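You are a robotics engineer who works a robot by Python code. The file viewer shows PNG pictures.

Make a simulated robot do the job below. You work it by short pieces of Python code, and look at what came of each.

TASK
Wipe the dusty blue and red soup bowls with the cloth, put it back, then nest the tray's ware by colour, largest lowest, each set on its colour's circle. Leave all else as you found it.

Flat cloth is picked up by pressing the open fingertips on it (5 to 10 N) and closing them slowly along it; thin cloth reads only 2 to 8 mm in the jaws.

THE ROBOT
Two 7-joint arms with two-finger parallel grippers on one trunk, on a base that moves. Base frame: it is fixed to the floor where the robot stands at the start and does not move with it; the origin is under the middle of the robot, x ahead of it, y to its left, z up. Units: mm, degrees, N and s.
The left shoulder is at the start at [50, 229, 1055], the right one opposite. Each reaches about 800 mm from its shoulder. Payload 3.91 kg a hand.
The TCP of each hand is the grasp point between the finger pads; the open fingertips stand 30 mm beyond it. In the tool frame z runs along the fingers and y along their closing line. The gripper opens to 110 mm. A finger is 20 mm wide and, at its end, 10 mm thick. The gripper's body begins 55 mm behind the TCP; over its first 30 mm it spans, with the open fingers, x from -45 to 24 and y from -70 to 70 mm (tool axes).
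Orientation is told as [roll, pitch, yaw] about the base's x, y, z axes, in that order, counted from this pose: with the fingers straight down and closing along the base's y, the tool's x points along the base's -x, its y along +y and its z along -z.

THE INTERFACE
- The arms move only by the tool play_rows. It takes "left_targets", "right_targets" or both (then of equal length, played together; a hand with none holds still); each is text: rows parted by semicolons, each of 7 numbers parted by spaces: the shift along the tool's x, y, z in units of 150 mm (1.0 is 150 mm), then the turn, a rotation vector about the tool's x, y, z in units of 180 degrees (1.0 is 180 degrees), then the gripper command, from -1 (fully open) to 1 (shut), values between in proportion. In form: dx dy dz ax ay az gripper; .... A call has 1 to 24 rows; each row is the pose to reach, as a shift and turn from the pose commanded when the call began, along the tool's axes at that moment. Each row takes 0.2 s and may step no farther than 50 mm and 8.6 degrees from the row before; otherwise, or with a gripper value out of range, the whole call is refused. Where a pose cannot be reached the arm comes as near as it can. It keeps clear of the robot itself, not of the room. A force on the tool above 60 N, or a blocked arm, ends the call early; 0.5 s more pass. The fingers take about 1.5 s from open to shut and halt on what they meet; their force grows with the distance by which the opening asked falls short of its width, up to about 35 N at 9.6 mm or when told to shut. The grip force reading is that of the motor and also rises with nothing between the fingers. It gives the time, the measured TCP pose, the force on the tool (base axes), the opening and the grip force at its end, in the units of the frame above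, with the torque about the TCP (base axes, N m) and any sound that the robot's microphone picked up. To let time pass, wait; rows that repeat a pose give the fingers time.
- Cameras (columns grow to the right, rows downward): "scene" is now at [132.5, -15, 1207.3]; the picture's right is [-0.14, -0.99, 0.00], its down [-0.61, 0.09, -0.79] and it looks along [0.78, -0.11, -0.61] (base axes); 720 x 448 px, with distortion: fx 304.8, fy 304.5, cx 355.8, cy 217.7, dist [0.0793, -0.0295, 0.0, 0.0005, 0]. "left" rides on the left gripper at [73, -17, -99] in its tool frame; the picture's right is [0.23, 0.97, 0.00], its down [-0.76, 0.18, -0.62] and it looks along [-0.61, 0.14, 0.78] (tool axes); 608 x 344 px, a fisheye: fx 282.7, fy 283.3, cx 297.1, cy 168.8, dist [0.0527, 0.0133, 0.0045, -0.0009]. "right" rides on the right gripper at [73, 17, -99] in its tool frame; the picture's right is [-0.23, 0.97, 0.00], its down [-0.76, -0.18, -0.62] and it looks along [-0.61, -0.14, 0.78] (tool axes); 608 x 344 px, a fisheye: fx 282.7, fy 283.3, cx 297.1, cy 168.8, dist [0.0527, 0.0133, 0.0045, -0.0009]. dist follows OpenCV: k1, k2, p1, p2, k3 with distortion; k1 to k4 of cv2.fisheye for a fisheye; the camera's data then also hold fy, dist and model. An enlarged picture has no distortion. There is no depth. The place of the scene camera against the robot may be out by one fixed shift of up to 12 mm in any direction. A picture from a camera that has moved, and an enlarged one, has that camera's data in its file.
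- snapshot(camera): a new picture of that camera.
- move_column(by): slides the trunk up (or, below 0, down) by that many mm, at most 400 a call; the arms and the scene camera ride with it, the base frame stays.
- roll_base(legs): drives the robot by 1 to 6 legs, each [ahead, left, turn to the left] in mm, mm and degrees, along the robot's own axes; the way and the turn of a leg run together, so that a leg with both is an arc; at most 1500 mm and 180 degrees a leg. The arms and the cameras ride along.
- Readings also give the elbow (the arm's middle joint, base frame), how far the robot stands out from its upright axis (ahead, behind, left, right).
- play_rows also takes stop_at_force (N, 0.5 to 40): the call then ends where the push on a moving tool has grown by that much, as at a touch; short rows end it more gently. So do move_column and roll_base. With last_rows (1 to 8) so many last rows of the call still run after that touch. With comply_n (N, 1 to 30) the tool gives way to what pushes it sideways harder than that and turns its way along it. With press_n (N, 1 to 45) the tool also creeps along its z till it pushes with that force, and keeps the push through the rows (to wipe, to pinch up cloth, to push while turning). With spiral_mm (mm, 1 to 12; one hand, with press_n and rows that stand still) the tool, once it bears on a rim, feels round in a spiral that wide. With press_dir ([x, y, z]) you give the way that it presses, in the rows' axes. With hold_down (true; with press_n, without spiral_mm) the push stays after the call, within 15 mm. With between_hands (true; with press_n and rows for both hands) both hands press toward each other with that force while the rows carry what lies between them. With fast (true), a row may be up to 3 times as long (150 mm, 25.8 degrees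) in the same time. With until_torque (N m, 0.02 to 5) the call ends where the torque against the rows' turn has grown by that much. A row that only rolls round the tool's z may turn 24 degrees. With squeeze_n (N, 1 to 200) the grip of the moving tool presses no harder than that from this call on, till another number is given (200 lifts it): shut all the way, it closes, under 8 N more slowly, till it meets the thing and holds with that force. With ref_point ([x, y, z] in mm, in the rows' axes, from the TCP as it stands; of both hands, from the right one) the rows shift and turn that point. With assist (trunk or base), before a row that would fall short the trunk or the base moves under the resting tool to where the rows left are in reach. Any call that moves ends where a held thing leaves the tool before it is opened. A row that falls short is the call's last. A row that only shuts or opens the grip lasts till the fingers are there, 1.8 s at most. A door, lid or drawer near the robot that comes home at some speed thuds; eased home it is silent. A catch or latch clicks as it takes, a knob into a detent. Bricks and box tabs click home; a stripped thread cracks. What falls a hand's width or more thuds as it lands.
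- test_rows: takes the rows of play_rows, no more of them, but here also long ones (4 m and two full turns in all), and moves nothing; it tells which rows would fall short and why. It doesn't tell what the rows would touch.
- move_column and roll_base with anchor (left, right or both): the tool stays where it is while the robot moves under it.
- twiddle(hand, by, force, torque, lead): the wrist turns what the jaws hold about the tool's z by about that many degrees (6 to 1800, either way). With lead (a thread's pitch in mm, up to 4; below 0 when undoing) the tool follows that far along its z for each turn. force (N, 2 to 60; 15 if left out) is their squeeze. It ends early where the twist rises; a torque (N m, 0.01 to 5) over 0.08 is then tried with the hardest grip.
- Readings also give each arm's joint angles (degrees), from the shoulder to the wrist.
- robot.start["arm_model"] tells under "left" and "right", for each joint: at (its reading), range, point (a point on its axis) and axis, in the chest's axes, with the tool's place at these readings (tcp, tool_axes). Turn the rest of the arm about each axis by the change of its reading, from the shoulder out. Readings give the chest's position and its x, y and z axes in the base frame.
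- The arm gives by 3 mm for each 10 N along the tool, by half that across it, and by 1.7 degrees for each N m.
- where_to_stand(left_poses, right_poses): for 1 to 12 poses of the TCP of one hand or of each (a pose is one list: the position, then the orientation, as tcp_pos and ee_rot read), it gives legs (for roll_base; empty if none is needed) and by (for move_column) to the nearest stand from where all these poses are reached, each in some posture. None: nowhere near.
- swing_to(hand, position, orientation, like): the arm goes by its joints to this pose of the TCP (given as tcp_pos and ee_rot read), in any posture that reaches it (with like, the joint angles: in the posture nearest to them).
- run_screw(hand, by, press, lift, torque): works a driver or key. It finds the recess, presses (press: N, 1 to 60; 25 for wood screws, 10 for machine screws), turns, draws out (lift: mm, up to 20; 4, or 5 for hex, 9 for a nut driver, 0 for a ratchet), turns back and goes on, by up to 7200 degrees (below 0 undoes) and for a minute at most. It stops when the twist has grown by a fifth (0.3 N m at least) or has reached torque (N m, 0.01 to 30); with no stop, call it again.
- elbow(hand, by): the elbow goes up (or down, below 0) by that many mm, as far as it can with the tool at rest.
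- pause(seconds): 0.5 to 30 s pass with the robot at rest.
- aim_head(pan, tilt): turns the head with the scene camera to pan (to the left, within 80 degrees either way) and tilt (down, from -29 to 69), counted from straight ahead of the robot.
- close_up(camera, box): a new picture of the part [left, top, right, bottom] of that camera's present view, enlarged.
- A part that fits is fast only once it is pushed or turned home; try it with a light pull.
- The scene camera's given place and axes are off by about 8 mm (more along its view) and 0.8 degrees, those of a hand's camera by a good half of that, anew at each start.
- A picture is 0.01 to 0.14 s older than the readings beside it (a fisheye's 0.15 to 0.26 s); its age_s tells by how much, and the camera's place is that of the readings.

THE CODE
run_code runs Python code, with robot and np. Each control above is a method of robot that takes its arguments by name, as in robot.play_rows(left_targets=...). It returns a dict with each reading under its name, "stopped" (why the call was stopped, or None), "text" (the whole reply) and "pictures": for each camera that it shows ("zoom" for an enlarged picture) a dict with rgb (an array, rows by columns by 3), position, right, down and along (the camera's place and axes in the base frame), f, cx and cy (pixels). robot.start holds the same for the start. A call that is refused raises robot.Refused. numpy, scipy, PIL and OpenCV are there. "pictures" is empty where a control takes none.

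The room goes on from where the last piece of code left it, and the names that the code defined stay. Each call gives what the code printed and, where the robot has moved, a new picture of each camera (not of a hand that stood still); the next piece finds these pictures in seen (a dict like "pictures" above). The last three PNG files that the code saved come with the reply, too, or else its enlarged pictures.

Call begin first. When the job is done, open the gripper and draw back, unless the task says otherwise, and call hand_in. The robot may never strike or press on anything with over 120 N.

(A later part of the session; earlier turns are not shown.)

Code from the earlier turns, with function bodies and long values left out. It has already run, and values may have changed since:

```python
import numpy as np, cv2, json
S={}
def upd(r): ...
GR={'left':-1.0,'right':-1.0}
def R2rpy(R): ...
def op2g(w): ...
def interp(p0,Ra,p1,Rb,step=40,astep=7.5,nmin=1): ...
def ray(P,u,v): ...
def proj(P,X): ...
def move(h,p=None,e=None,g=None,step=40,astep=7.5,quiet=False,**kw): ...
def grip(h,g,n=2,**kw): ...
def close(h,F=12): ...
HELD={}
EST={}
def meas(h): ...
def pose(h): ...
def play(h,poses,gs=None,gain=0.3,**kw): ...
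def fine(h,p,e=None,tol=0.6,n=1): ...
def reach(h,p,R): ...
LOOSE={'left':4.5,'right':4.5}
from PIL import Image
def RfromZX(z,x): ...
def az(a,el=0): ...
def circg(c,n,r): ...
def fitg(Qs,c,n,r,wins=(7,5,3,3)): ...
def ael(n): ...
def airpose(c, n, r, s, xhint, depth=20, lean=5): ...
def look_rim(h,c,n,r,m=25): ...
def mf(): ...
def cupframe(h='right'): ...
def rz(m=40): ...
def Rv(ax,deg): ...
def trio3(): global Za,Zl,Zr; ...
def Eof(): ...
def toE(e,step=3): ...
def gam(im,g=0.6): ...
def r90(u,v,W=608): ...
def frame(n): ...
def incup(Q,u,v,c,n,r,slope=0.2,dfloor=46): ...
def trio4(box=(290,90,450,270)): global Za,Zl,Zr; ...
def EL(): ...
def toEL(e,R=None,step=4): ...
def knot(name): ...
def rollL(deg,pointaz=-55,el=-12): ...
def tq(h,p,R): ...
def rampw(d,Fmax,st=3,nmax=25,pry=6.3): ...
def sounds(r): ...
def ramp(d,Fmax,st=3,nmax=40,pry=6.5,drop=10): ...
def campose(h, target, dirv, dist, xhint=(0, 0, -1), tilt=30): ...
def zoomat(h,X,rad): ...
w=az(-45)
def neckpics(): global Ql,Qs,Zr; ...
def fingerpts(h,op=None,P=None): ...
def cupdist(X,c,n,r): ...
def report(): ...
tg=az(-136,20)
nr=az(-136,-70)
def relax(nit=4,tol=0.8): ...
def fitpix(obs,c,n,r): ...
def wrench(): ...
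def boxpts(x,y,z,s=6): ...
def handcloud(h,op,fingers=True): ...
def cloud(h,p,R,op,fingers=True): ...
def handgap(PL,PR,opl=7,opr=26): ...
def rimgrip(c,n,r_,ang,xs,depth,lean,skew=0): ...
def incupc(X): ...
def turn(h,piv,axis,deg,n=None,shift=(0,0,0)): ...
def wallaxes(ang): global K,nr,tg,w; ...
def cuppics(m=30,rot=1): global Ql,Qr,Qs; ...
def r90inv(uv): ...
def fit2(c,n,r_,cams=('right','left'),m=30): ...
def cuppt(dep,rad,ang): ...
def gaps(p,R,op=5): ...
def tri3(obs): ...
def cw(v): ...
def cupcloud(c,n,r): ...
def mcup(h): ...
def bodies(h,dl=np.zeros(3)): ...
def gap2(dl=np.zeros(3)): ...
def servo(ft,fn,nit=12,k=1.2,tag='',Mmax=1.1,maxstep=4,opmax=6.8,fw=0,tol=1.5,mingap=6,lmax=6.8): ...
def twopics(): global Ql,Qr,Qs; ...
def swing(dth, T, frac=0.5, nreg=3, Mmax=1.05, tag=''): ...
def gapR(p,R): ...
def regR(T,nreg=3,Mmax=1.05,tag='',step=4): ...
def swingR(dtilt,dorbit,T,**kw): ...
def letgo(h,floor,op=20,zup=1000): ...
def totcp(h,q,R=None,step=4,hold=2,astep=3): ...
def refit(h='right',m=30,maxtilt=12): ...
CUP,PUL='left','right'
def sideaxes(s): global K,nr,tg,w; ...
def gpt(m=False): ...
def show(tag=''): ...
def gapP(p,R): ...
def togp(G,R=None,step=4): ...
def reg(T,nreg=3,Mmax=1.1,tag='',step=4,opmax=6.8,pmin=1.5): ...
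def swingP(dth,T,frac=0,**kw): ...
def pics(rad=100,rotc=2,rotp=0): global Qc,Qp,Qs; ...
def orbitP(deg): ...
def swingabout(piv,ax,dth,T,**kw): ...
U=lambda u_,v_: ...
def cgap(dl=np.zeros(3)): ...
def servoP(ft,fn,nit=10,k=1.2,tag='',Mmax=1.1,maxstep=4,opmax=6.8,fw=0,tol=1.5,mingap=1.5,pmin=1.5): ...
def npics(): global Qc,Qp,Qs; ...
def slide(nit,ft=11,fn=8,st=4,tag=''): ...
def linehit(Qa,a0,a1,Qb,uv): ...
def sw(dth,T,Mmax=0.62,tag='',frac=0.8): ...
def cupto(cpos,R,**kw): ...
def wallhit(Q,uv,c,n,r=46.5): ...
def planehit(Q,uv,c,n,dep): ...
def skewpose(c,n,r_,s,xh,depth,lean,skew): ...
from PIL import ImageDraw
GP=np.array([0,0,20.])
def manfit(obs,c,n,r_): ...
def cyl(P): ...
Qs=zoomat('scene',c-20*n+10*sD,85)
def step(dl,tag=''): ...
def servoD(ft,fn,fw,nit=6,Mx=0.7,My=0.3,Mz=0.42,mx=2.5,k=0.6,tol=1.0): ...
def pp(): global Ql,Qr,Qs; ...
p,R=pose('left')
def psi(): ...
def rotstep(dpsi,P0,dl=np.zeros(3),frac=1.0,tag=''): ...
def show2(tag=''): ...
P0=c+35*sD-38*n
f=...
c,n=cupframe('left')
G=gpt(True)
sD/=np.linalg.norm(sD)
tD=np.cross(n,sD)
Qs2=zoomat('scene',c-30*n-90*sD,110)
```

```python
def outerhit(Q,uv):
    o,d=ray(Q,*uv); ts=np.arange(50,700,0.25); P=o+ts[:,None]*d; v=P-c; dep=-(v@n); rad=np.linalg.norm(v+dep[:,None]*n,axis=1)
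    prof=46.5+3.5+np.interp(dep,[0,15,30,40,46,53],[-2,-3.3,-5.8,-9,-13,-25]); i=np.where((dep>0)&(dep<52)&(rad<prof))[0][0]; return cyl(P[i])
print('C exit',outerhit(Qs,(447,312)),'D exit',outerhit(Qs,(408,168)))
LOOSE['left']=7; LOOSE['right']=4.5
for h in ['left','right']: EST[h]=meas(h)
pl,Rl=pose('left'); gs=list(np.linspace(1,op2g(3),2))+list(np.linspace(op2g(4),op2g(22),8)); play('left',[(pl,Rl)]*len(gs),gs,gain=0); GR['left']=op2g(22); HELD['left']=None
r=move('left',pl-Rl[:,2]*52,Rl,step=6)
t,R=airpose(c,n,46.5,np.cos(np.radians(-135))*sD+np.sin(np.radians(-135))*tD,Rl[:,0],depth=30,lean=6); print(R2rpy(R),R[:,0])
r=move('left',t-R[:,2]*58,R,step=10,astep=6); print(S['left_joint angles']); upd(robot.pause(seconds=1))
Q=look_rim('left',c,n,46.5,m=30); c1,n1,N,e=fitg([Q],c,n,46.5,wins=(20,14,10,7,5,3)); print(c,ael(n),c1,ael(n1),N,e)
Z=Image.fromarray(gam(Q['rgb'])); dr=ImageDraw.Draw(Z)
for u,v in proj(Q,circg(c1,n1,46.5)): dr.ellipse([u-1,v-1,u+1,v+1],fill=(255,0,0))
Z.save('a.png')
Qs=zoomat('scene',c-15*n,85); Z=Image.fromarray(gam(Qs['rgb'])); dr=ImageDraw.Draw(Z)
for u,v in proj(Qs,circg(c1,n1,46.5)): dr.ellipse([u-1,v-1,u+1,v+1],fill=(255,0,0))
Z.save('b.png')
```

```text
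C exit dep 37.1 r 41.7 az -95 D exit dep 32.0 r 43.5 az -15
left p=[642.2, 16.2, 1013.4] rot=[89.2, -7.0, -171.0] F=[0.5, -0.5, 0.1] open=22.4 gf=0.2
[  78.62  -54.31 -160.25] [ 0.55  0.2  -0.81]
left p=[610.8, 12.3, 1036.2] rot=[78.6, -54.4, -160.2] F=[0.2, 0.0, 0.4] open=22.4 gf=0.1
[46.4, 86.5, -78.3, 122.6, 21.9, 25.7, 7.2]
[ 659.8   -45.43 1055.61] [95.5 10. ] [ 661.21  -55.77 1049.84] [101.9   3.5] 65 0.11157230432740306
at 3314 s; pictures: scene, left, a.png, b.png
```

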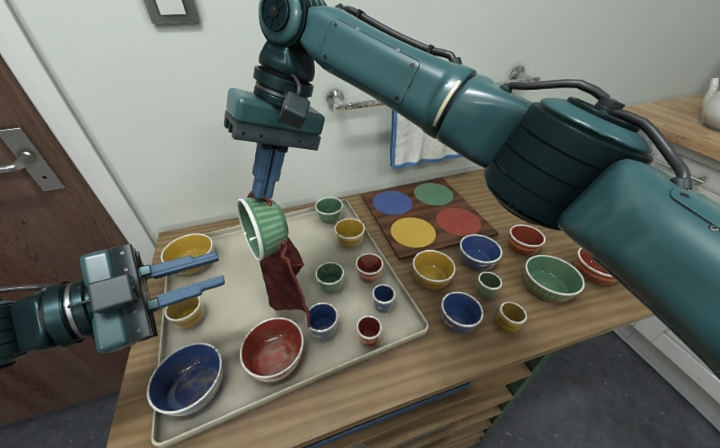

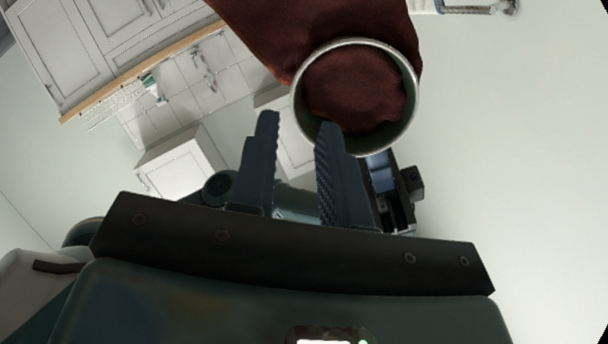

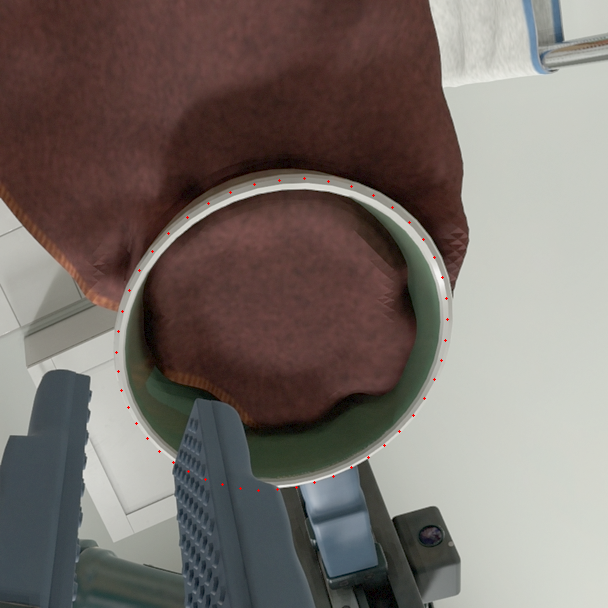

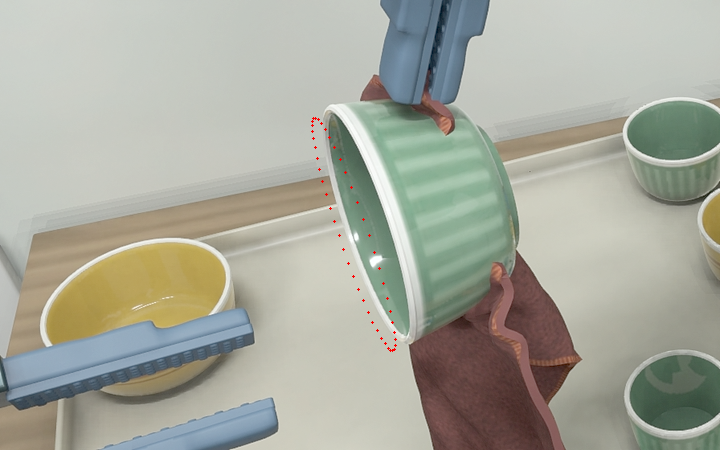

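```python
c,n=c1,n1; sD=gpt(True)-c; sD-=n*(sD@n); sD/=np.linalg.norm(sD); tD=np.cross(n,sD)
def innerhit(Q,uv):
    o,d=ray(Q,*uv); ts=np.arange(50,400,0.25); P=o+ts[:,None]*d; v=P-c; dep=-(v@n); rad=np.linalg.norm(v+dep[:,None]*n,axis=1)
    prof=46.5+np.interp(dep,[0,15,30,40,46,53],[-2,-3.3,-5.8,-9,-13,-25]); i=np.where((dep>0)&(dep<52)&(rad<prof))[0][-1]; return cyl(P[i])
for uv in [(155,362),(146,300),(255,428),(330,410),(410,345),(410,285)]: print(uv,innerhit(Q,uv))
def sdir(a): return np.cos(np.radians(a))*sD+np.sin(np.radians(a))*tD
t,R=airpose(c,n,46.5,sdir(-120),pose('left')[1][:,0],depth=31,lean=7)
r=move('left',t-R[:,2]*42,R,g=op2g(22),step=10); fine('left',t-R[:,2]*42,R); upd(robot.pause(seconds=0.5))
Q=look_rim('left',c,n,46.5,m=30); c1,n1,N,e=fitg([Q],c,n,46.5); print(c1,ael(n1),N,e)
assert N>40 and e<0.15 and np.linalg.norm(c1-c)<7
c,n=c1,n1; t,R=airpose(c,n,46.5,sdir(-120),pose('left')[1][:,0],depth=31,lean=7)
r=move('left',t,R,step=3); upd(robot.pause(seconds=0.5))
Q=look_rim('left',c,n,46.5,m=30); c1,n1,N,e=fitg([Q],c,n,46.5); print(c1,ael(n1),N,e)
Image.fromarray(gam(Q['rgb'])).save('a.png'); Qs=zoomat('scene',c-15*n,85); Image.fromarray(gam(Qs['rgb'])).save('b.png')
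```

```text
(155, 362) dep 34.1 r 39.3 az -92
(146, 300) dep 35.5 r 38.9 az -123
(255, 428) dep 30.6 r 40.4 az -26
(330, 410) dep 28.5 r 40.8 az 11
(410, 345) dep 16.3 r 42.9 az 59
(410, 285) dep 19.9 r 42.4 az 82
left p=[607.2, -24.5, 1030.1] rot=[89.5, -65.8, -161.3] F=[0.6, -0.7, 0.4] open=22.4 gf=0.0
[ 659.43  -55.14 1048.75] [102.6   4.4] 64 0.08531305598007166
left p=[617.1, -64.3, 1032.0] rot=[87.0, -65.7, -158.6] F=[0.6, 0.5, 0.1] open=22.4 gf=0.2
[ 660.73  -55.63 1048.43] [103.2   4.2] 66 0.08404527105650539
at 3320 s; pictures: scene, left, a.png, b.png
```

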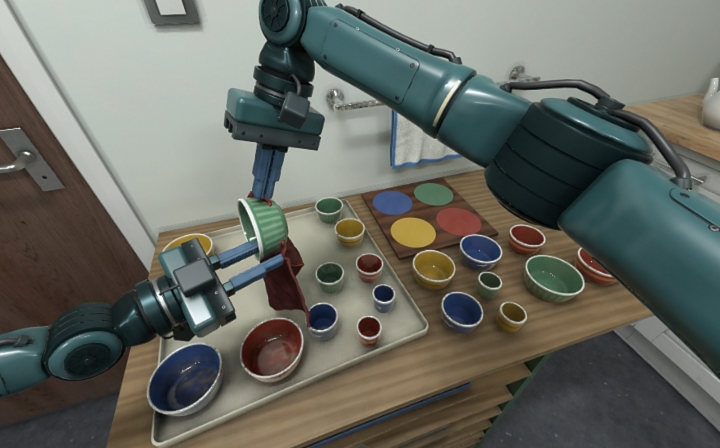

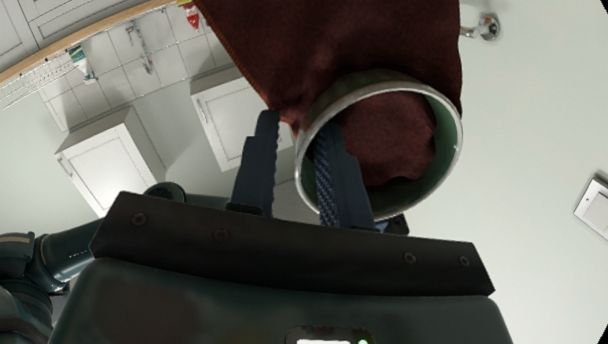

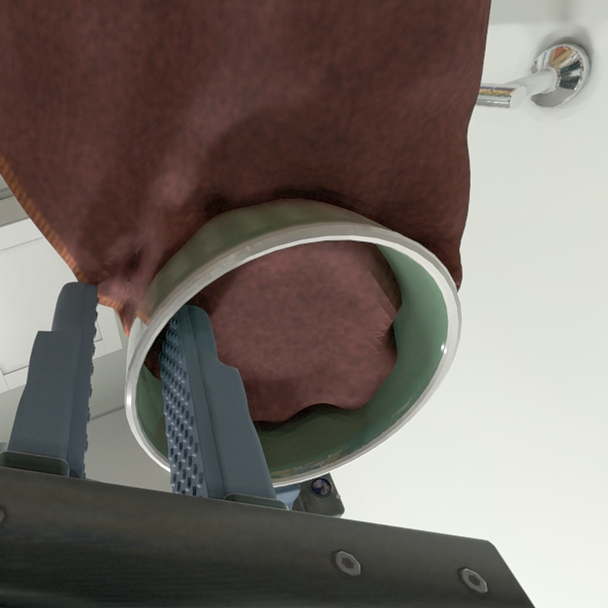

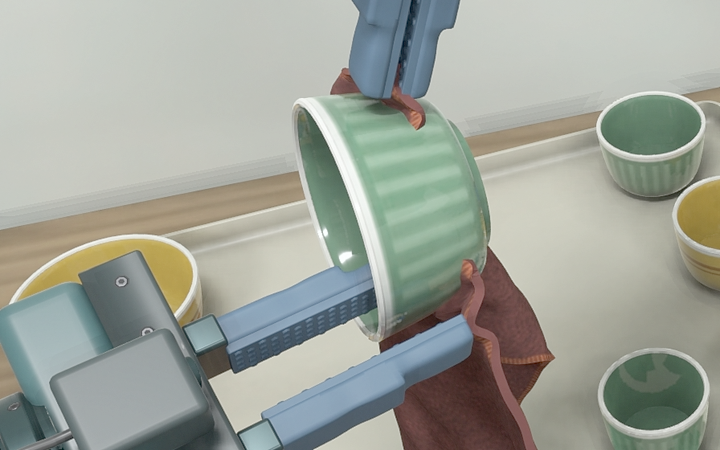

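```python
c,n=c1,n1
p,R=pose('left'); gs=list(np.linspace(op2g(22),op2g(6),6)); play('left',[(p,R)]*6,gs,gain=0); close('left',200)
p,R=pose('left'); HELD['left']={'k':'G2','c':R.T@(c-p),'n':R.T@n,'p':p,'R':R}; H=HELD['left']
grip('right',op2g(24),n=3); pr,Rr=pose('right'); r=move('right',pr-Rr[:,2]*50,Rr,step=8)
refit('left'); c,n=cupframe('left'); print('tip',cyl(p+30*R[:,2]))
r=move('right',[640,-230,1130],Rr,step=20)
r=move('right',[560,-260,1030],RfromZX(az(45,-10),[-0.3,0.3,1]),step=20,astep=7); print(S['right_joint angles'])
Rl=rollL(90,-75,-8); r=cupto([690,0,1120],Rl,step=8,astep=4); print(S['left_joint angles']); upd(robot.pause(seconds=1))
c,n=cupframe('left'); print(c,n)
Qs=zoomat('scene',c-40*n-[0,0,100],140); Image.fromarray(gam(Qs['rgb'])).save('a.png')
Qr=zoomat('right',c-40*n-[0,0,110],130); Image.fromarray(gam(Qr['rgb'])).save('b.png')
```

```text
left p=[616.6, -62.7, 1032.2] rot=[87.5, -65.5, -158.4] F=[0.3, 1.0, 1.6] open=2.9 gf=34.6
right p=[679.3, -118.7, 1172.5] rot=[22.2, 0.2, 12.1] F=[-0.5, 0.0, 0.2] open=24.2 gf=0.2
refit left shift 4.4 tilt 4.5 51 0.06
tip dep 28.7 r 38.8 az -118
right p=[639.9, -232.0, 1130.3] rot=[22.2, -0.1, 12.0] F=[-1.2, 0.3, 0.5] open=24.2 gf=0.0
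right p=[559.4, -260.3, 1029.6] rot=[66.2, 64.7, -66.9] F=[0.3, -0.7, 0.6] open=24.2 gf=0.0
[39.0, 53.8, -60.0, 118.4, 97.3, -13.9, 117.9]
left p=[683.3, 13.1, 1076.0] rot=[81.9, -0.1, -165.1] F=[0.1, -0.1, -1.6] open=2.8 gf=35.3
[62.7, 83.1, -82.3, 114.6, 6.8, 22.9, -22.7]
[ 689.89   -0.18 1119.3 ] [-0.21  0.92  0.32]
at 3336 s; pictures: scene, right, left, a.png, b.png
```

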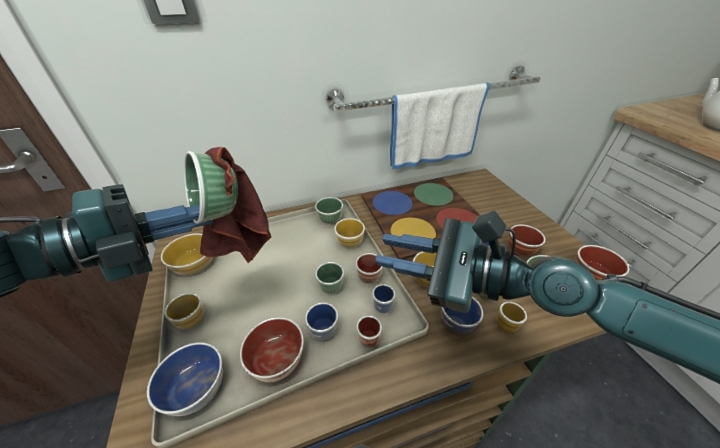

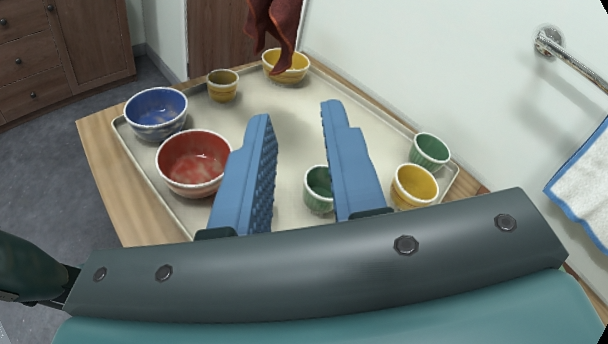

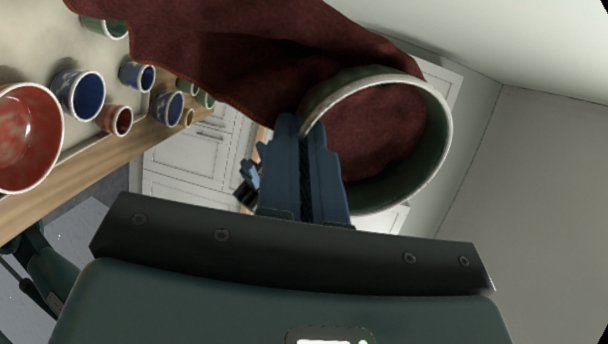

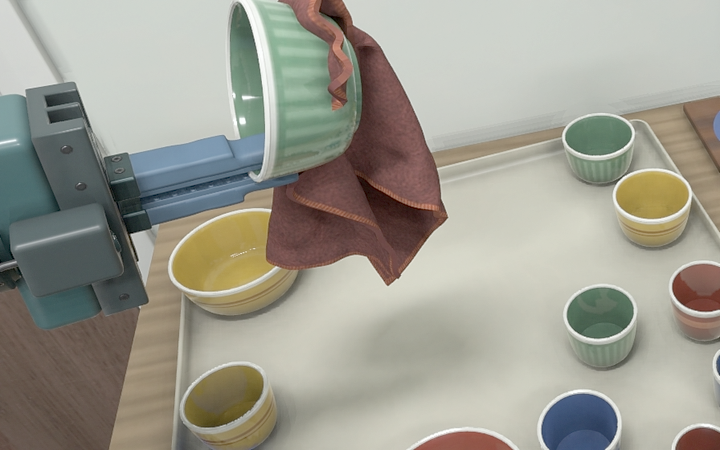

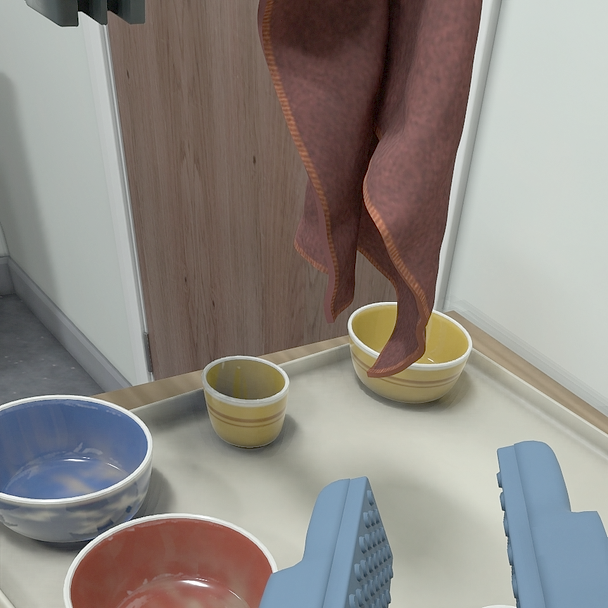

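```python
r=move('right',[570,-190,1070],RfromZX(az(48,5),[-0.3,0.3,1]),step=20)
Qr=zoomat('right',c-40*n-[0,0,85],105); Image.fromarray(gam(Qr['rgb'])).save('b.png')
Qs=zoomat('scene',c-40*n-[0,0,85],90); Image.fromarray(gam(Qs['rgb'])).save('a.png')
Ql=zoomat('left',c-40*n-[0,0,90],110); Image.fromarray(gam(Ql['rgb'])).save('c.png')
def hem3(Qa,pa,Qb,pb):
    pb=np.array(pb,float); dense=np.vstack([np.linspace(pb[i],pb[i+1],30) for i in range(len(pb)-1)]); out=[]
    for uv in pa:
        best=min((tri3([(Qa,uv),(Qb,tuple(q))]) for q in dense),key=lambda x:x[1][0]+1e-3*0); out.append(best[0]); print(uv,best)
    return np.array(out)
```

```text
right p=[570.7, -189.3, 1068.7] rot=[102.0, 66.4, -30.9] F=[0.5, -0.3, 0.3] open=24.2 gf=0.1
at 3337 s; pictures: scene, right, b.png, a.png, c.png
```

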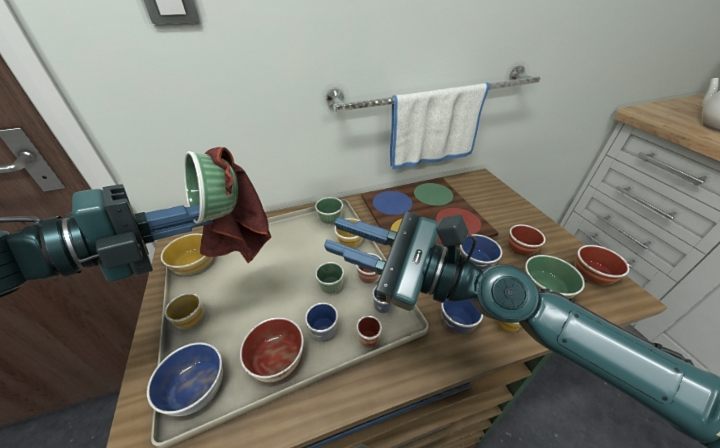

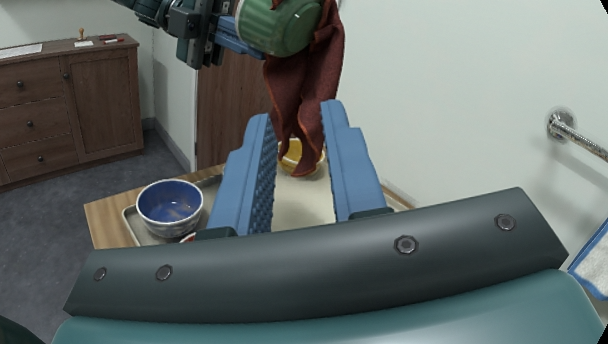

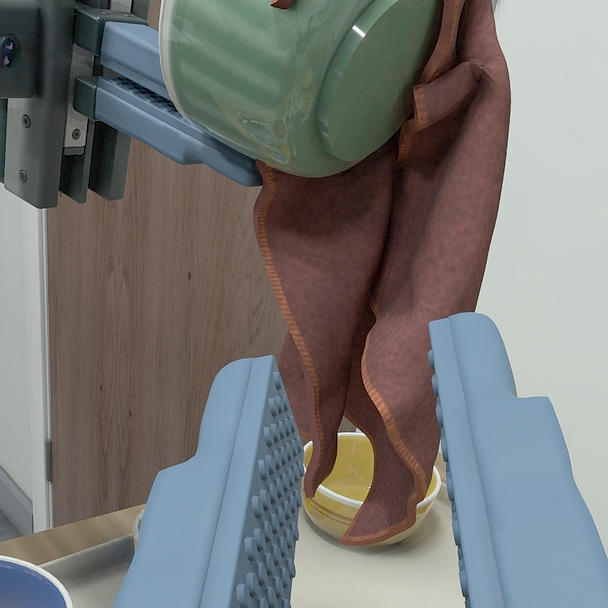

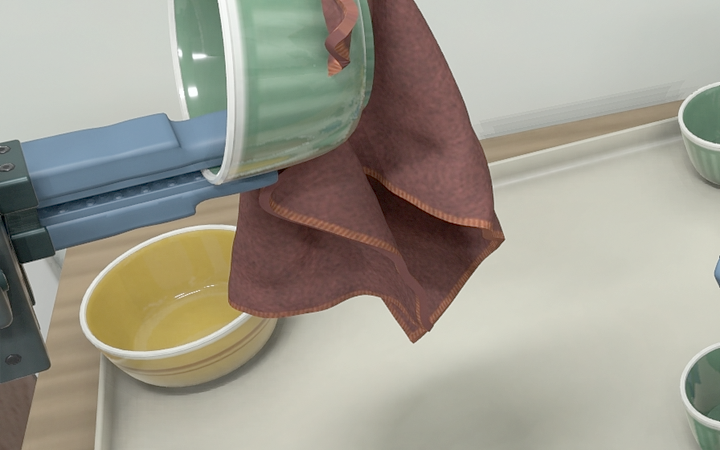

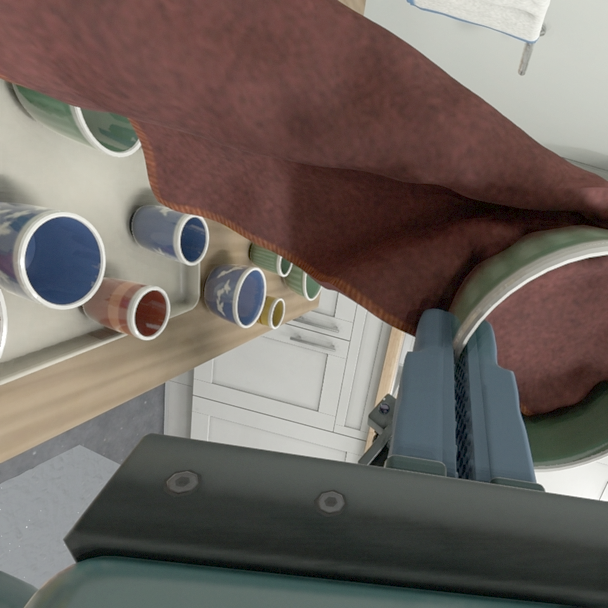

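```python
pr_=[(268,180),(257,215),(268,260),(290,320),(310,370),(320,430),(322,460),(308,495)]
ps_=[(268,190),(268,205),(290,217),(340,230),(385,245),(398,258),(415,290),(420,320),(428,330)]
HM=hem3(Qr,pr_,Qs,ps_)
pl_=[(415,335),(380,310),(335,282),(290,260),(245,232),(205,214),(160,202)]
HM2=hem3(Qr,pr_[1:],Ql,pl_)
print([cyl(x) for x in HM[:3]])
```

```text
(268, 180) (array([ 688.34,  -12.71, 1060.92]), [3.4, 3.4])
(257, 215) (array([ 690.97,   -9.17, 1049.85]), [0.0, 0.0])
(268, 260) (array([ 690.52,  -19.06, 1036.62]), [0.0, 0.0])
(290, 320) (array([ 685.16,  -41.65, 1022.89]), [0.0, 0.0])
(310, 370) (array([ 694.32,  -46.39, 1004.11]), [0.0, 0.0])
(320, 430) (array([704.  , -47.46, 977.12]), [0.0, 0.0])
(322, 460) (array([709.68, -46.12, 961.24]), [0.1, 0.1])
(308, 495) (array([704.74, -47.35, 946.99]), [1.1, 1.1])
(257, 215) (array([ 694.88,   -4.29, 1048.3 ]), [0.0, 0.0])
(268, 260) (array([ 697.71,  -10.35, 1033.22]), [0.0, 0.0])
(290, 320) (array([ 695.72,  -29.88, 1017.13]), [0.0, 0.0])
(310, 370) (array([ 693.17,  -47.71, 1004.94]), [0.1, 0.1])
(320, 430) (array([698.37, -53.05, 981.18]), [0.0, 0.0])
(322, 460) (array([700.47, -54.97, 968.22]), [0.0, 0.0])
(308, 495) (array([702.6 , -48.57, 947.37]), [0.0, 0.0])
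['dep 29.8 r 51.8 az 179', 'dep 30.6 r 63.0 az 175', 'dep 43.8 r 72.6 az 177']
at 3337 s; pictures: none, as the robot has not moved
```

```python
Hm=np.array([695,-48,1000.]); hd=np.array([-0.15,0.33,0.93])
R=RfromZX(az(3,0),hd); t=Hm+R[:,2]*(27-30)
print(handgap(pose('left'),(t,R),4,26),reach('right',t,R))
r=move('right',[590,-110,1010],RfromZX(az(20,0),hd),g=op2g(28),step=20); r=move('right',t-R[:,2]*45,R,step=15); print(S['right_joint angles'])
Qr=zoomat('right',Hm+[10,0,10],60); Image.fromarray(gam(Qr['rgb'])).save('b.png'); print(proj(Qr,np.array([Hm,Hm+R[:,2]*27])))
```

```text
50.71960754864031 483.5802193697153
right p=[591.0, -111.6, 1010.6] rot=[89.9, 68.6, -70.2] F=[0.2, -0.5, 0.1] open=28.1 gf=0.1
right p=[646.5, -49.8, 999.4] rot=[90.1, 70.1, -86.8] F=[-0.7, 0.1, 0.0] open=28.1 gf=0.0
[51.5, -0.4, -95.0, 93.5, 140.8, 72.9, 71.5]
[[296.12 365.01]
 [296.02 315.52]]
at 3341 s; pictures: scene, right, b.png
```

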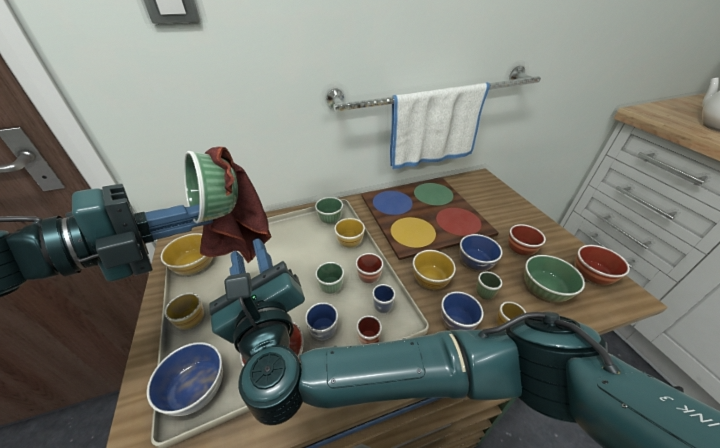

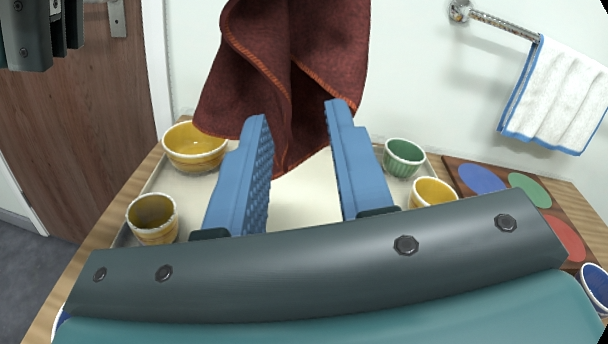

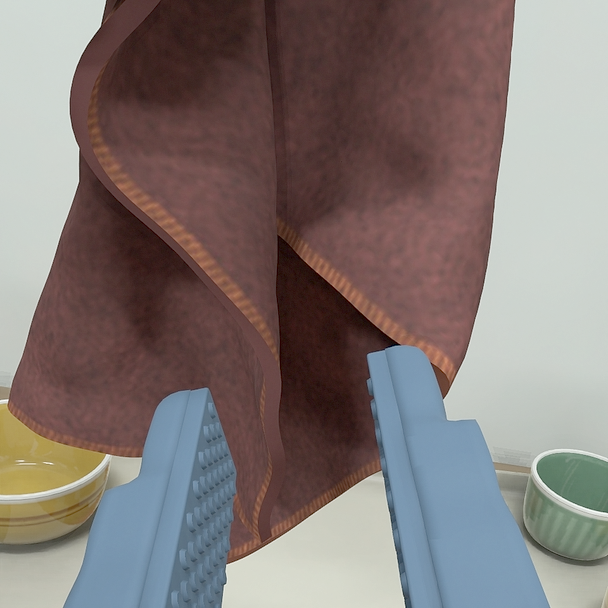

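```python
t2=t-R[:,1]*4*np.sign(-R[:,1][1])+R[:,2]*4; print(t2-t)
r=move('right',t2,R,step=6)
p,R=pose('right'); gs=list(np.linspace(op2g(28),op2g(6),5)); play('right',[(p,R)]*5,gs,gain=0); close('right',200); upd(robot.pause(seconds=0.6)); print(S['right_opening'],S['right_grasp_force'])
Qr=zoomat('right',Hm+[10,0,10],60); Image.fromarray(gam(Qr['rgb'])).save('b.png')
Qs=zoomat('scene',c-40*n-[0,0,70],100); Image.fromarray(gam(Qs['rgb'])).save('a.png')
```

```text
[ 3.8   3.96 -1.36]
right p=[696.2, -42.4, 998.6] rot=[90.1, 69.9, -86.8] F=[0.0, 0.8, -0.8] open=28.1 gf=0.1
right p=[694.8, -44.6, 998.0] rot=[90.0, 70.0, -87.0] F=[-0.3, -0.5, 1.4] open=2.5 gf=33.1
2.5 33.0
at 3351 s; pictures: scene, right, b.png, a.png
```

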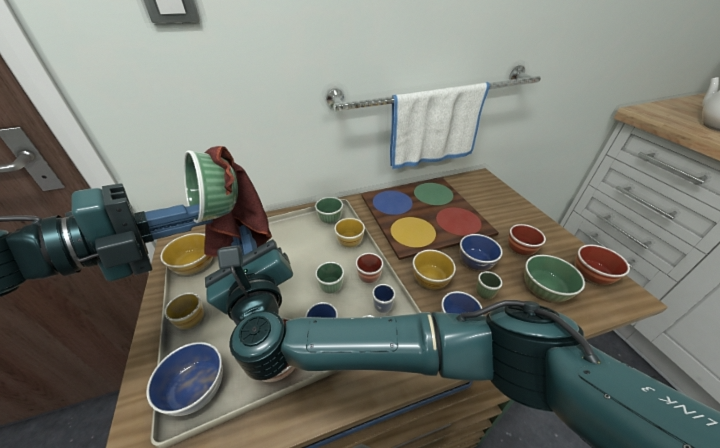

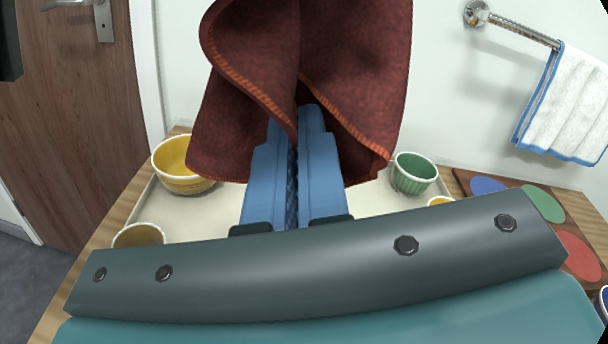

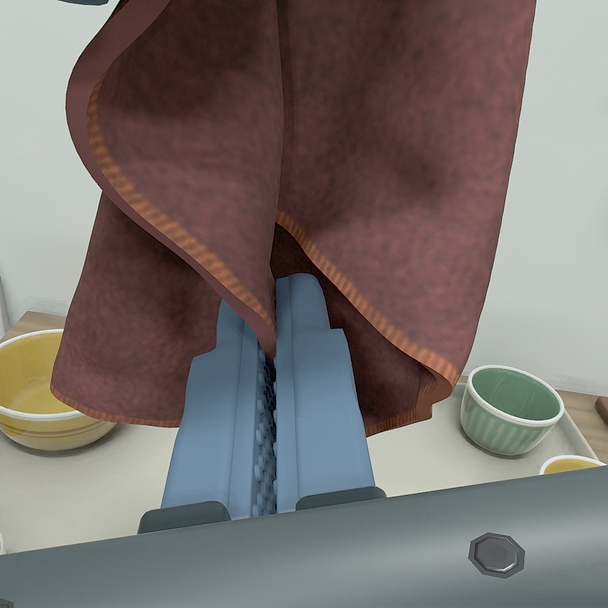

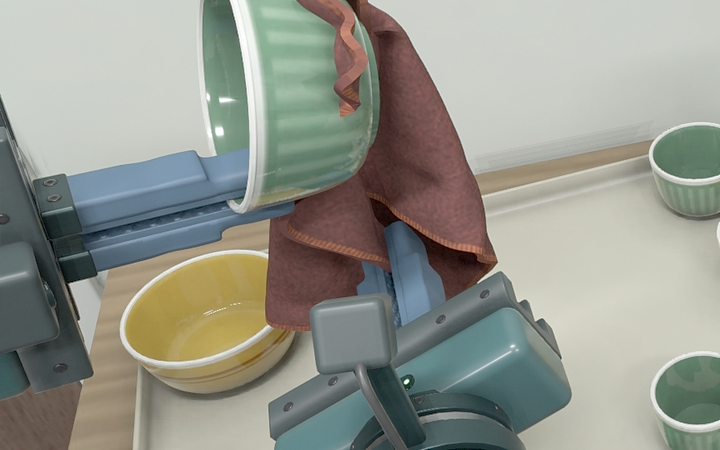

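```python
GP=np.array([5.,0,15]); LOOSE['left']=60; LOOSE['right']=60
c,n=cupframe('left'); p,R=pose('left'); sD=c-p; sD-=n*(sD@n); sD/=np.linalg.norm(sD); tD=np.cross(n,sD); sideaxes(sD); axL=R[:,0]
E=c-36*n-42*sD; L0=np.linalg.norm(gpt()-E); print(L0)
d=-0.97*n+0.2*sD; d/=np.linalg.norm(d)
Rr=RfromZX(az(35,0),[-0.4,0.6,0.7])
mid=(gpt()-E)/L0+d; mid/=np.linalg.norm(mid)
print(togp(E+mid*(L0-4),Rv(az(20),-8)@RfromZX(az(20,0),[-0.15,0.45,0.9]),step=5)); print(togp(E+d*(L0-2),Rr,step=5))
def reg2(T,nreg=4,Mx=0.9,My=0.33,mx=4,k=0.9,tag='',d0=None):
    f,M=show2(tag)
    for i in range(nreg):
        F=np.linalg.norm(f)
        if abs(F-T)<1.2: break
        dd=(gpt()-E)/np.linalg.norm(gpt()-E) if F<6 else f/F
        p,R=pose(PUL); r=play(PUL,[(p+dd*np.clip((T-F)*k,-mx,mx),R)]*2,gain=0)
        if r['stopped'] or 'out of reach' in r['text']: print('STOP/SHORT',r['text'][:200]); return False
        f,M=show2(tag+' L %.1f'%np.linalg.norm(gpt(True)-E))
        if abs(M[0])>Mx or abs(M[1])>My or S[CUP+'_opening']>6.3 or S[PUL+'_opening']<1.3: print('limit'); return False
    return True
ok=reg2(8,6) and reg2(15,5) and reg2(21,5)
pp(); print(S['right_joint angles'])
```

```text
70.61977441586343
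True
True
 psi 81 dep 104.2 r 27.8 az -178 cg 37.8 Fr -0.6 Fd 0.4 Ft 0.0 M [ 0.08  0.02 -0.02] op 2.8 2.2
 L 72.4 psi 81 dep 107.1 r 27.9 az -177 cg 40.7 Fr -0.6 Fd 0.4 Ft 0.1 M [ 0.05 -0.06 -0.  ] op 2.8 2.2
 L 76.7 psi 81 dep 110.7 r 26.4 az -178 cg 44.2 Fr -0.6 Fd 0.9 Ft -0.1 M [ 0.04 -0.03 -0.01] op 2.8 2.2
 L 80.6 psi 81 dep 115.1 r 25.3 az -178 cg 48.4 Fr -0.6 Fd 1.0 Ft -0.3 M [ 0.07 -0.02  0.02] op 2.8 2.2
 L 83.3 psi 81 dep 117.8 r 25.1 az -180 cg 51.9 Fr -0.0 Fd 2.6 Ft -0.6 M [ 0.06 -0.06 -0.05] op 2.8 2.2
 L 87.8 psi 81 dep 122.1 r 24.6 az -179 cg 55.4 Fr 0.5 Fd 4.5 Ft -0.8 M [ 0.05 -0.06 -0.01] op 2.8 2.2
 L 88.6 psi 81 dep 123.1 r 25.5 az 177 cg 55.0 Fr 0.7 Fd 6.1 Ft -1.2 M [-0.01 -0.09  0.03] op 2.8 2.2
 psi 81 dep 123.1 r 25.6 az 178 cg 55.0 Fr 1.0 Fd 5.9 Ft -1.4 M [ 0.01 -0.07  0.01] op 2.8 2.2
 L 90.5 psi 81 dep 124.6 r 23.9 az -178 cg 55.8 Fr 1.5 Fd 8.5 Ft -1.6 M [ 0.01 -0.15  0.03] op 2.8 2.2
 L 93.6 psi 81 dep 127.8 r 23.8 az -177 cg 56.9 Fr 2.1 Fd 10.9 Ft -2.1 M [ 0.   -0.17 -0.01] op 2.8 2.4
 L 94.8 psi 81 dep 129.0 r 23.3 az -173 cg 56.5 Fr 2.5 Fd 12.8 Ft -2.2 M [-0.02 -0.19  0.03] op 2.8 2.4
 L 96.4 psi 81 dep 130.7 r 23.2 az -175 cg 57.8 Fr 2.6 Fd 13.7 Ft -2.3 M [-0.02 -0.2  -0.02] op 2.8 2.4
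 psi 81 dep 130.8 r 23.2 az -175 cg 57.9 Fr 3.2 Fd 13.6 Ft -2.3 M [-0.04 -0.18 -0.  ] op 2.8 2.4
 L 99.7 psi 81 dep 134.0 r 23.6 az -171 cg 61.7 Fr 3.2 Fd 16.3 Ft -2.6 M [-0.07 -0.19  0.  ] op 2.7 2.4
 L 101.4 psi 81 dep 135.3 r 22.4 az -166 cg 62.0 Fr 3.5 Fd 17.7 Ft -2.5 M [-0.04 -0.15 -0.02] op 2.6 2.4
 L 102.4 psi 81 dep 136.6 r 22.6 az -168 cg 62.5 Fr 4.3 Fd 19.6 Ft -2.7 M [-0.03 -0.15 -0.02] op 2.6 2.4
[70.1, 21.9, -94.5, 93.6, 131.4, 20.4, 74.5]
at 3380 s; pictures: scene, right, left, a.png, b.png, c.png
```

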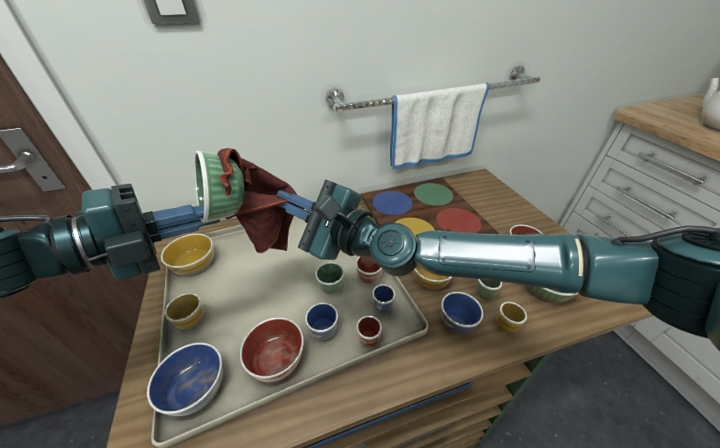

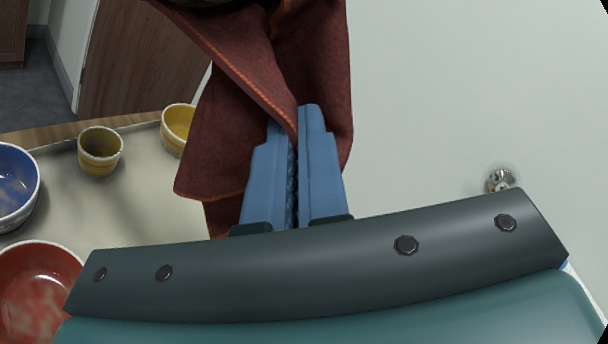

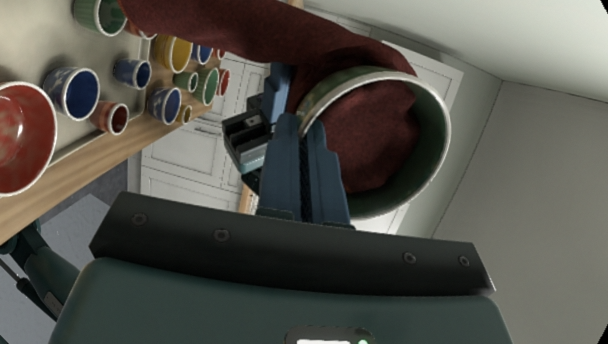

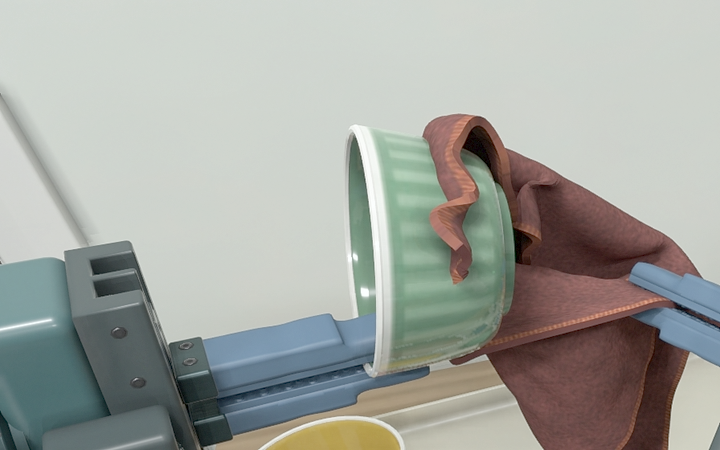

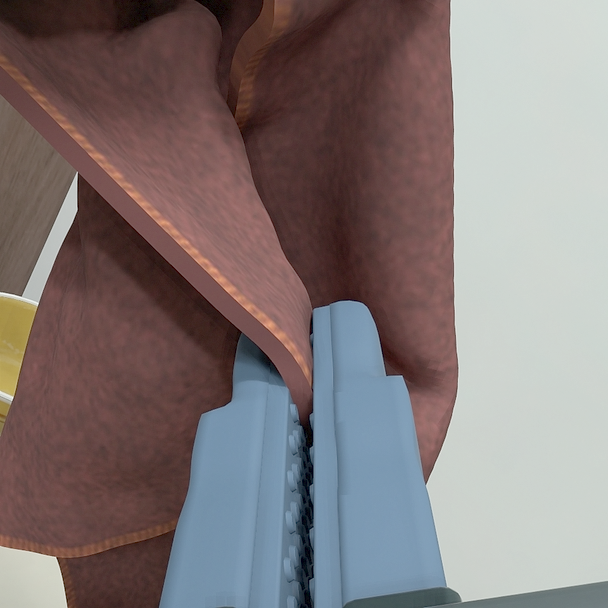

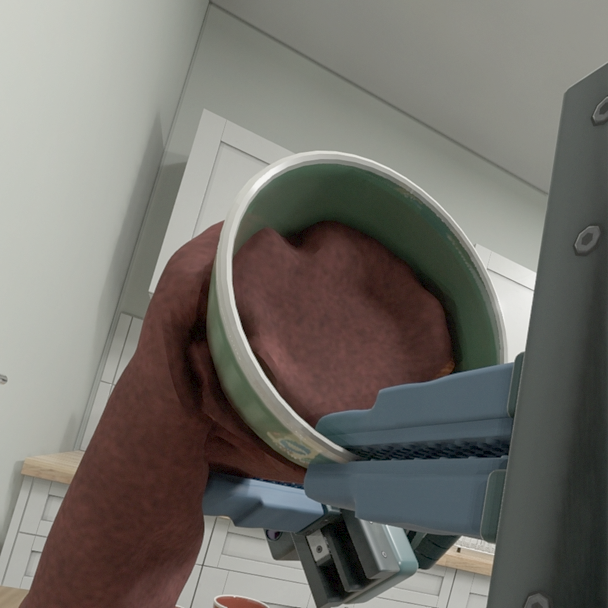

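```python
ok=reg2(25,4,mx=3) and reg2(29,4,mx=3) and reg2(33,4,mx=3)
pp(); refit('left')
```

```text
psi 81 dep 136.6 r 22.6 az -168 cg 62.5 Fr 4.1 Fd 19.8 Ft -2.6 M [-0.07 -0.17  0.  ] op 2.6 2.4
 L 103.6 psi 81 dep 138.0 r 23.8 az -167 cg 64.7 Fr 4.4 Fd 21.8 Ft -2.5 M [-0.02 -0.12 -0.02] op 2.6 2.4
 L 106.4 psi 81 dep 140.5 r 23.0 az -164 cg 65.1 Fr 4.6 Fd 23.4 Ft -2.4 M [-0.02 -0.1  -0.02] op 2.6 2.4
 psi 81 dep 140.5 r 23.0 az -164 cg 65.2 Fr 5.0 Fd 23.1 Ft -2.5 M [-0.05 -0.13 -0.03] op 2.6 2.4
 L 107.7 psi 81 dep 141.6 r 21.4 az -165 cg 65.5 Fr 5.1 Fd 25.1 Ft -2.9 M [-0.03 -0.06  0.01] op 2.6 2.5
 L 108.8 psi 81 dep 143.9 r 21.2 az -163 cg 66.8 Fr 4.8 Fd 25.8 Ft -2.3 M [-0.02 -0.1   0.01] op 2.6 2.5
 L 110.8 psi 81 dep 144.6 r 21.2 az -162 cg 67.4 Fr 5.0 Fd 26.4 Ft -2.3 M [ 0.02 -0.04 -0.03] op 2.6 2.5
 L 113.2 psi 81 dep 147.0 r 20.9 az -162 cg 69.5 Fr 4.9 Fd 27.4 Ft -2.2 M [-0.01 -0.11 -0.  ] op 2.6 2.5
 psi 81 dep 147.0 r 20.9 az -162 cg 69.5 Fr 5.0 Fd 27.4 Ft -2.3 M [-0.05 -0.12  0.  ] op 2.6 2.5
 L 117.3 psi 81 dep 151.5 r 19.6 az -166 cg 74.6 Fr 4.6 Fd 26.2 Ft -1.8 M [-0.01  0.02 -0.02] op 2.6 2.2
 L 117.7 psi 81 dep 151.3 r 20.0 az -159 cg 75.2 Fr 5.1 Fd 27.7 Ft -2.0 M [ 0.   -0.03  0.  ] op 2.6 2.7
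 L 119.7 psi 81 dep 153.4 r 20.6 az -158 cg 75.6 Fr 5.4 Fd 30.0 Ft -2.2 M [ 0.02 -0.03 -0.  ] op 2.6 2.7
 L 120.6 psi 81 dep 155.4 r 19.3 az -159 cg 78.1 Fr 5.6 Fd 30.6 Ft -2.2 M [ 0.07 -0.18 -0.01] op 2.7 2.7
refit left shift 6.6 tilt 12.4 58 0.18
at 3401 s; pictures: scene, right, a.png, b.png, c.png
```

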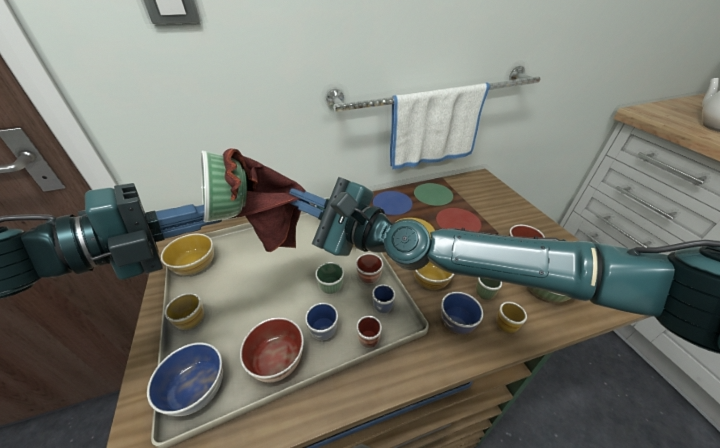

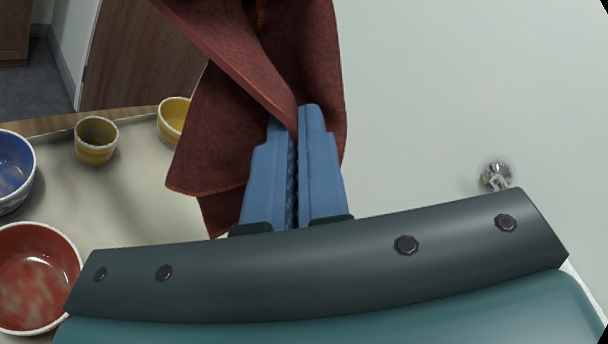

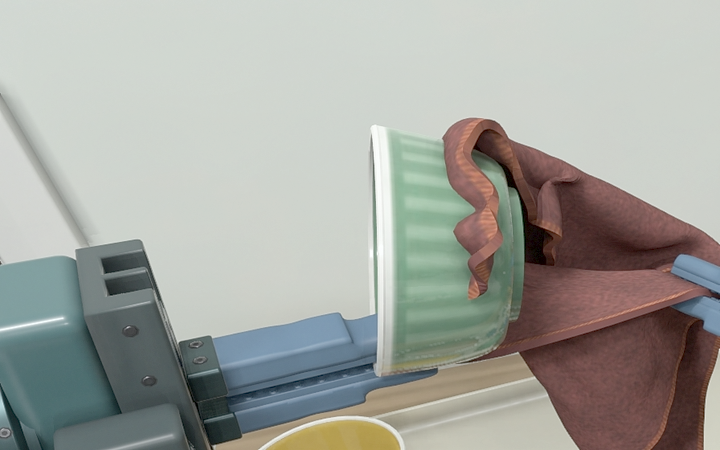

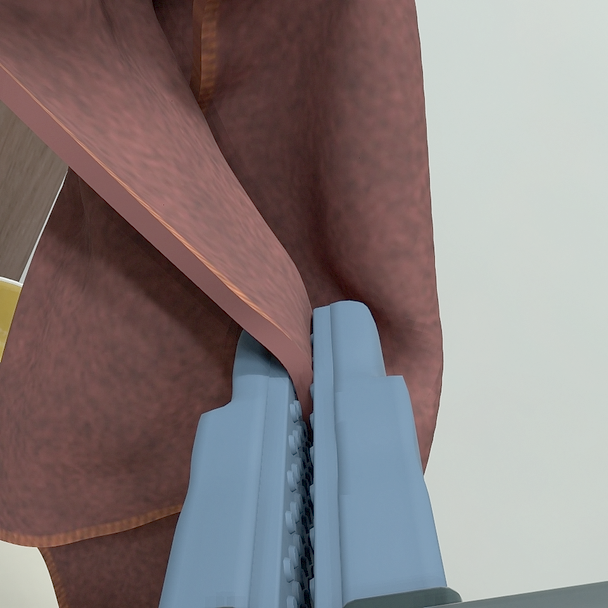

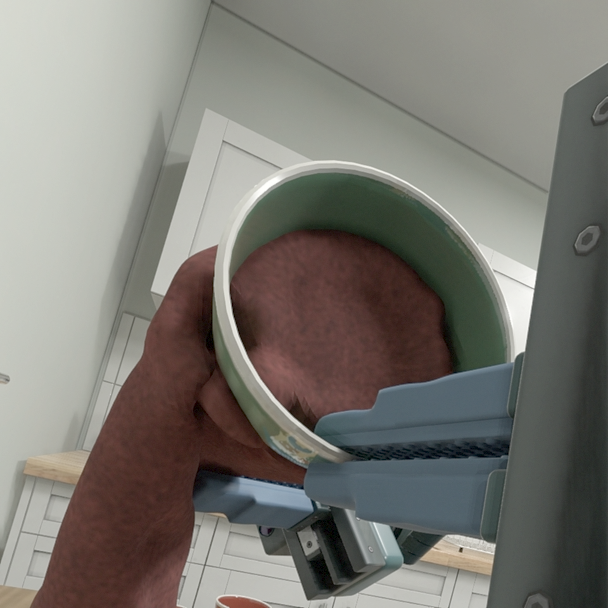

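```python
ok=reg2(25,3,mx=4)
def refit2(h='left',maxe=0.25):
    global c,n
    c0,n0=cupframe(h); Q=look_rim(h,c0,n0,46.5,m=30); c1,n1,N,e=fitg([Q],c0,n0,46.5,wins=(20,14,10,7,5,3)); p,R=pose(h)
    ang=np.degrees(np.arccos(np.clip(n1@n0,-1,1))); print('refit shift %.1f tilt %.1f'%(np.linalg.norm(c1-c0),ang),N,'%.2f'%e)
    pm,Rm=meas(h)
    if N>35 and e<maxe and ang<25: HELD[h].update(c=Rm.T@(c1-pm),n=Rm.T@n1)
    c,n=cupframe(h); print('tip',cyl(p+30*R[:,2]),'skew %.1f'%np.degrees(np.arcsin(n@R[:,0])))
refit2()
sD=c-pose('left')[0]; sD-=n*(sD@n); sD/=np.linalg.norm(sD); tD=np.cross(n,sD); sideaxes(sD)
E=c-48*n-33*sD+8*tD
def sw2(dth,T,frac=0.3,**kw):
    ax=axL*np.sign(axL@np.cross(-n,sD)); G=E+Rv(ax,dth)@(gpt()-E); v=G-E
    return togp(G,Rv(ax,dth*frac)@pose(PUL)[1],step=3) and reg2(T,3,tag='a%.0f'%np.degrees(np.arctan2(v@sD,-v@n)),**kw)
for i in range(4):
    if not sw2(8,25,mx=4): break
pp()
```

```text
psi 81 dep 155.6 r 19.5 az -158 cg 78.4 Fr 5.4 Fd 27.8 Ft -1.7 M [ 0.02 -0.02  0.01] op 2.4 2.7
 L 121.5 psi 81 dep 154.7 r 20.0 az -155 cg 79.3 Fr 4.6 Fd 25.2 Ft -1.4 M [ 0.05 -0.04 -0.04] op 2.4 2.7
refit shift 4.5 tilt 11.6 59 0.16
tip dep 32.9 r 40.4 az 174 skew 12.5
a14 psi 88 dep 158.7 r 20.4 az 112 cg 79.9 Fr 7.0 Fd 24.5 Ft 2.5 M [-0.06 -0.1  -0.01] op 2.6 2.7
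a22 psi 86 dep 153.0 r 16.5 az 61 cg 76.9 Fr 10.6 Fd 22.8 Ft 1.7 M [-0.22 -0.04 -0.03] op 2.6 2.8
a30 psi 84 dep 148.5 r 24.9 az 28 cg 73.5 Fr 13.1 Fd 20.5 Ft 0.1 M [-0.26 -0.13  0.06] op 2.6 2.8
a38 psi 83 dep 140.2 r 37.3 az 15 cg 67.9 Fr 15.0 Fd 17.8 Ft -0.4 M [-0.38 -0.15  0.05] op 2.6 2.8
a38 L 116.2 psi 83 dep 140.4 r 38.4 az 12 cg 67.9 Fr 15.4 Fd 18.4 Ft -0.5 M [-0.39 -0.16  0.05] op 2.6 2.8
at 3417 s; pictures: scene, right, left, a.png, b.png, c.png
```

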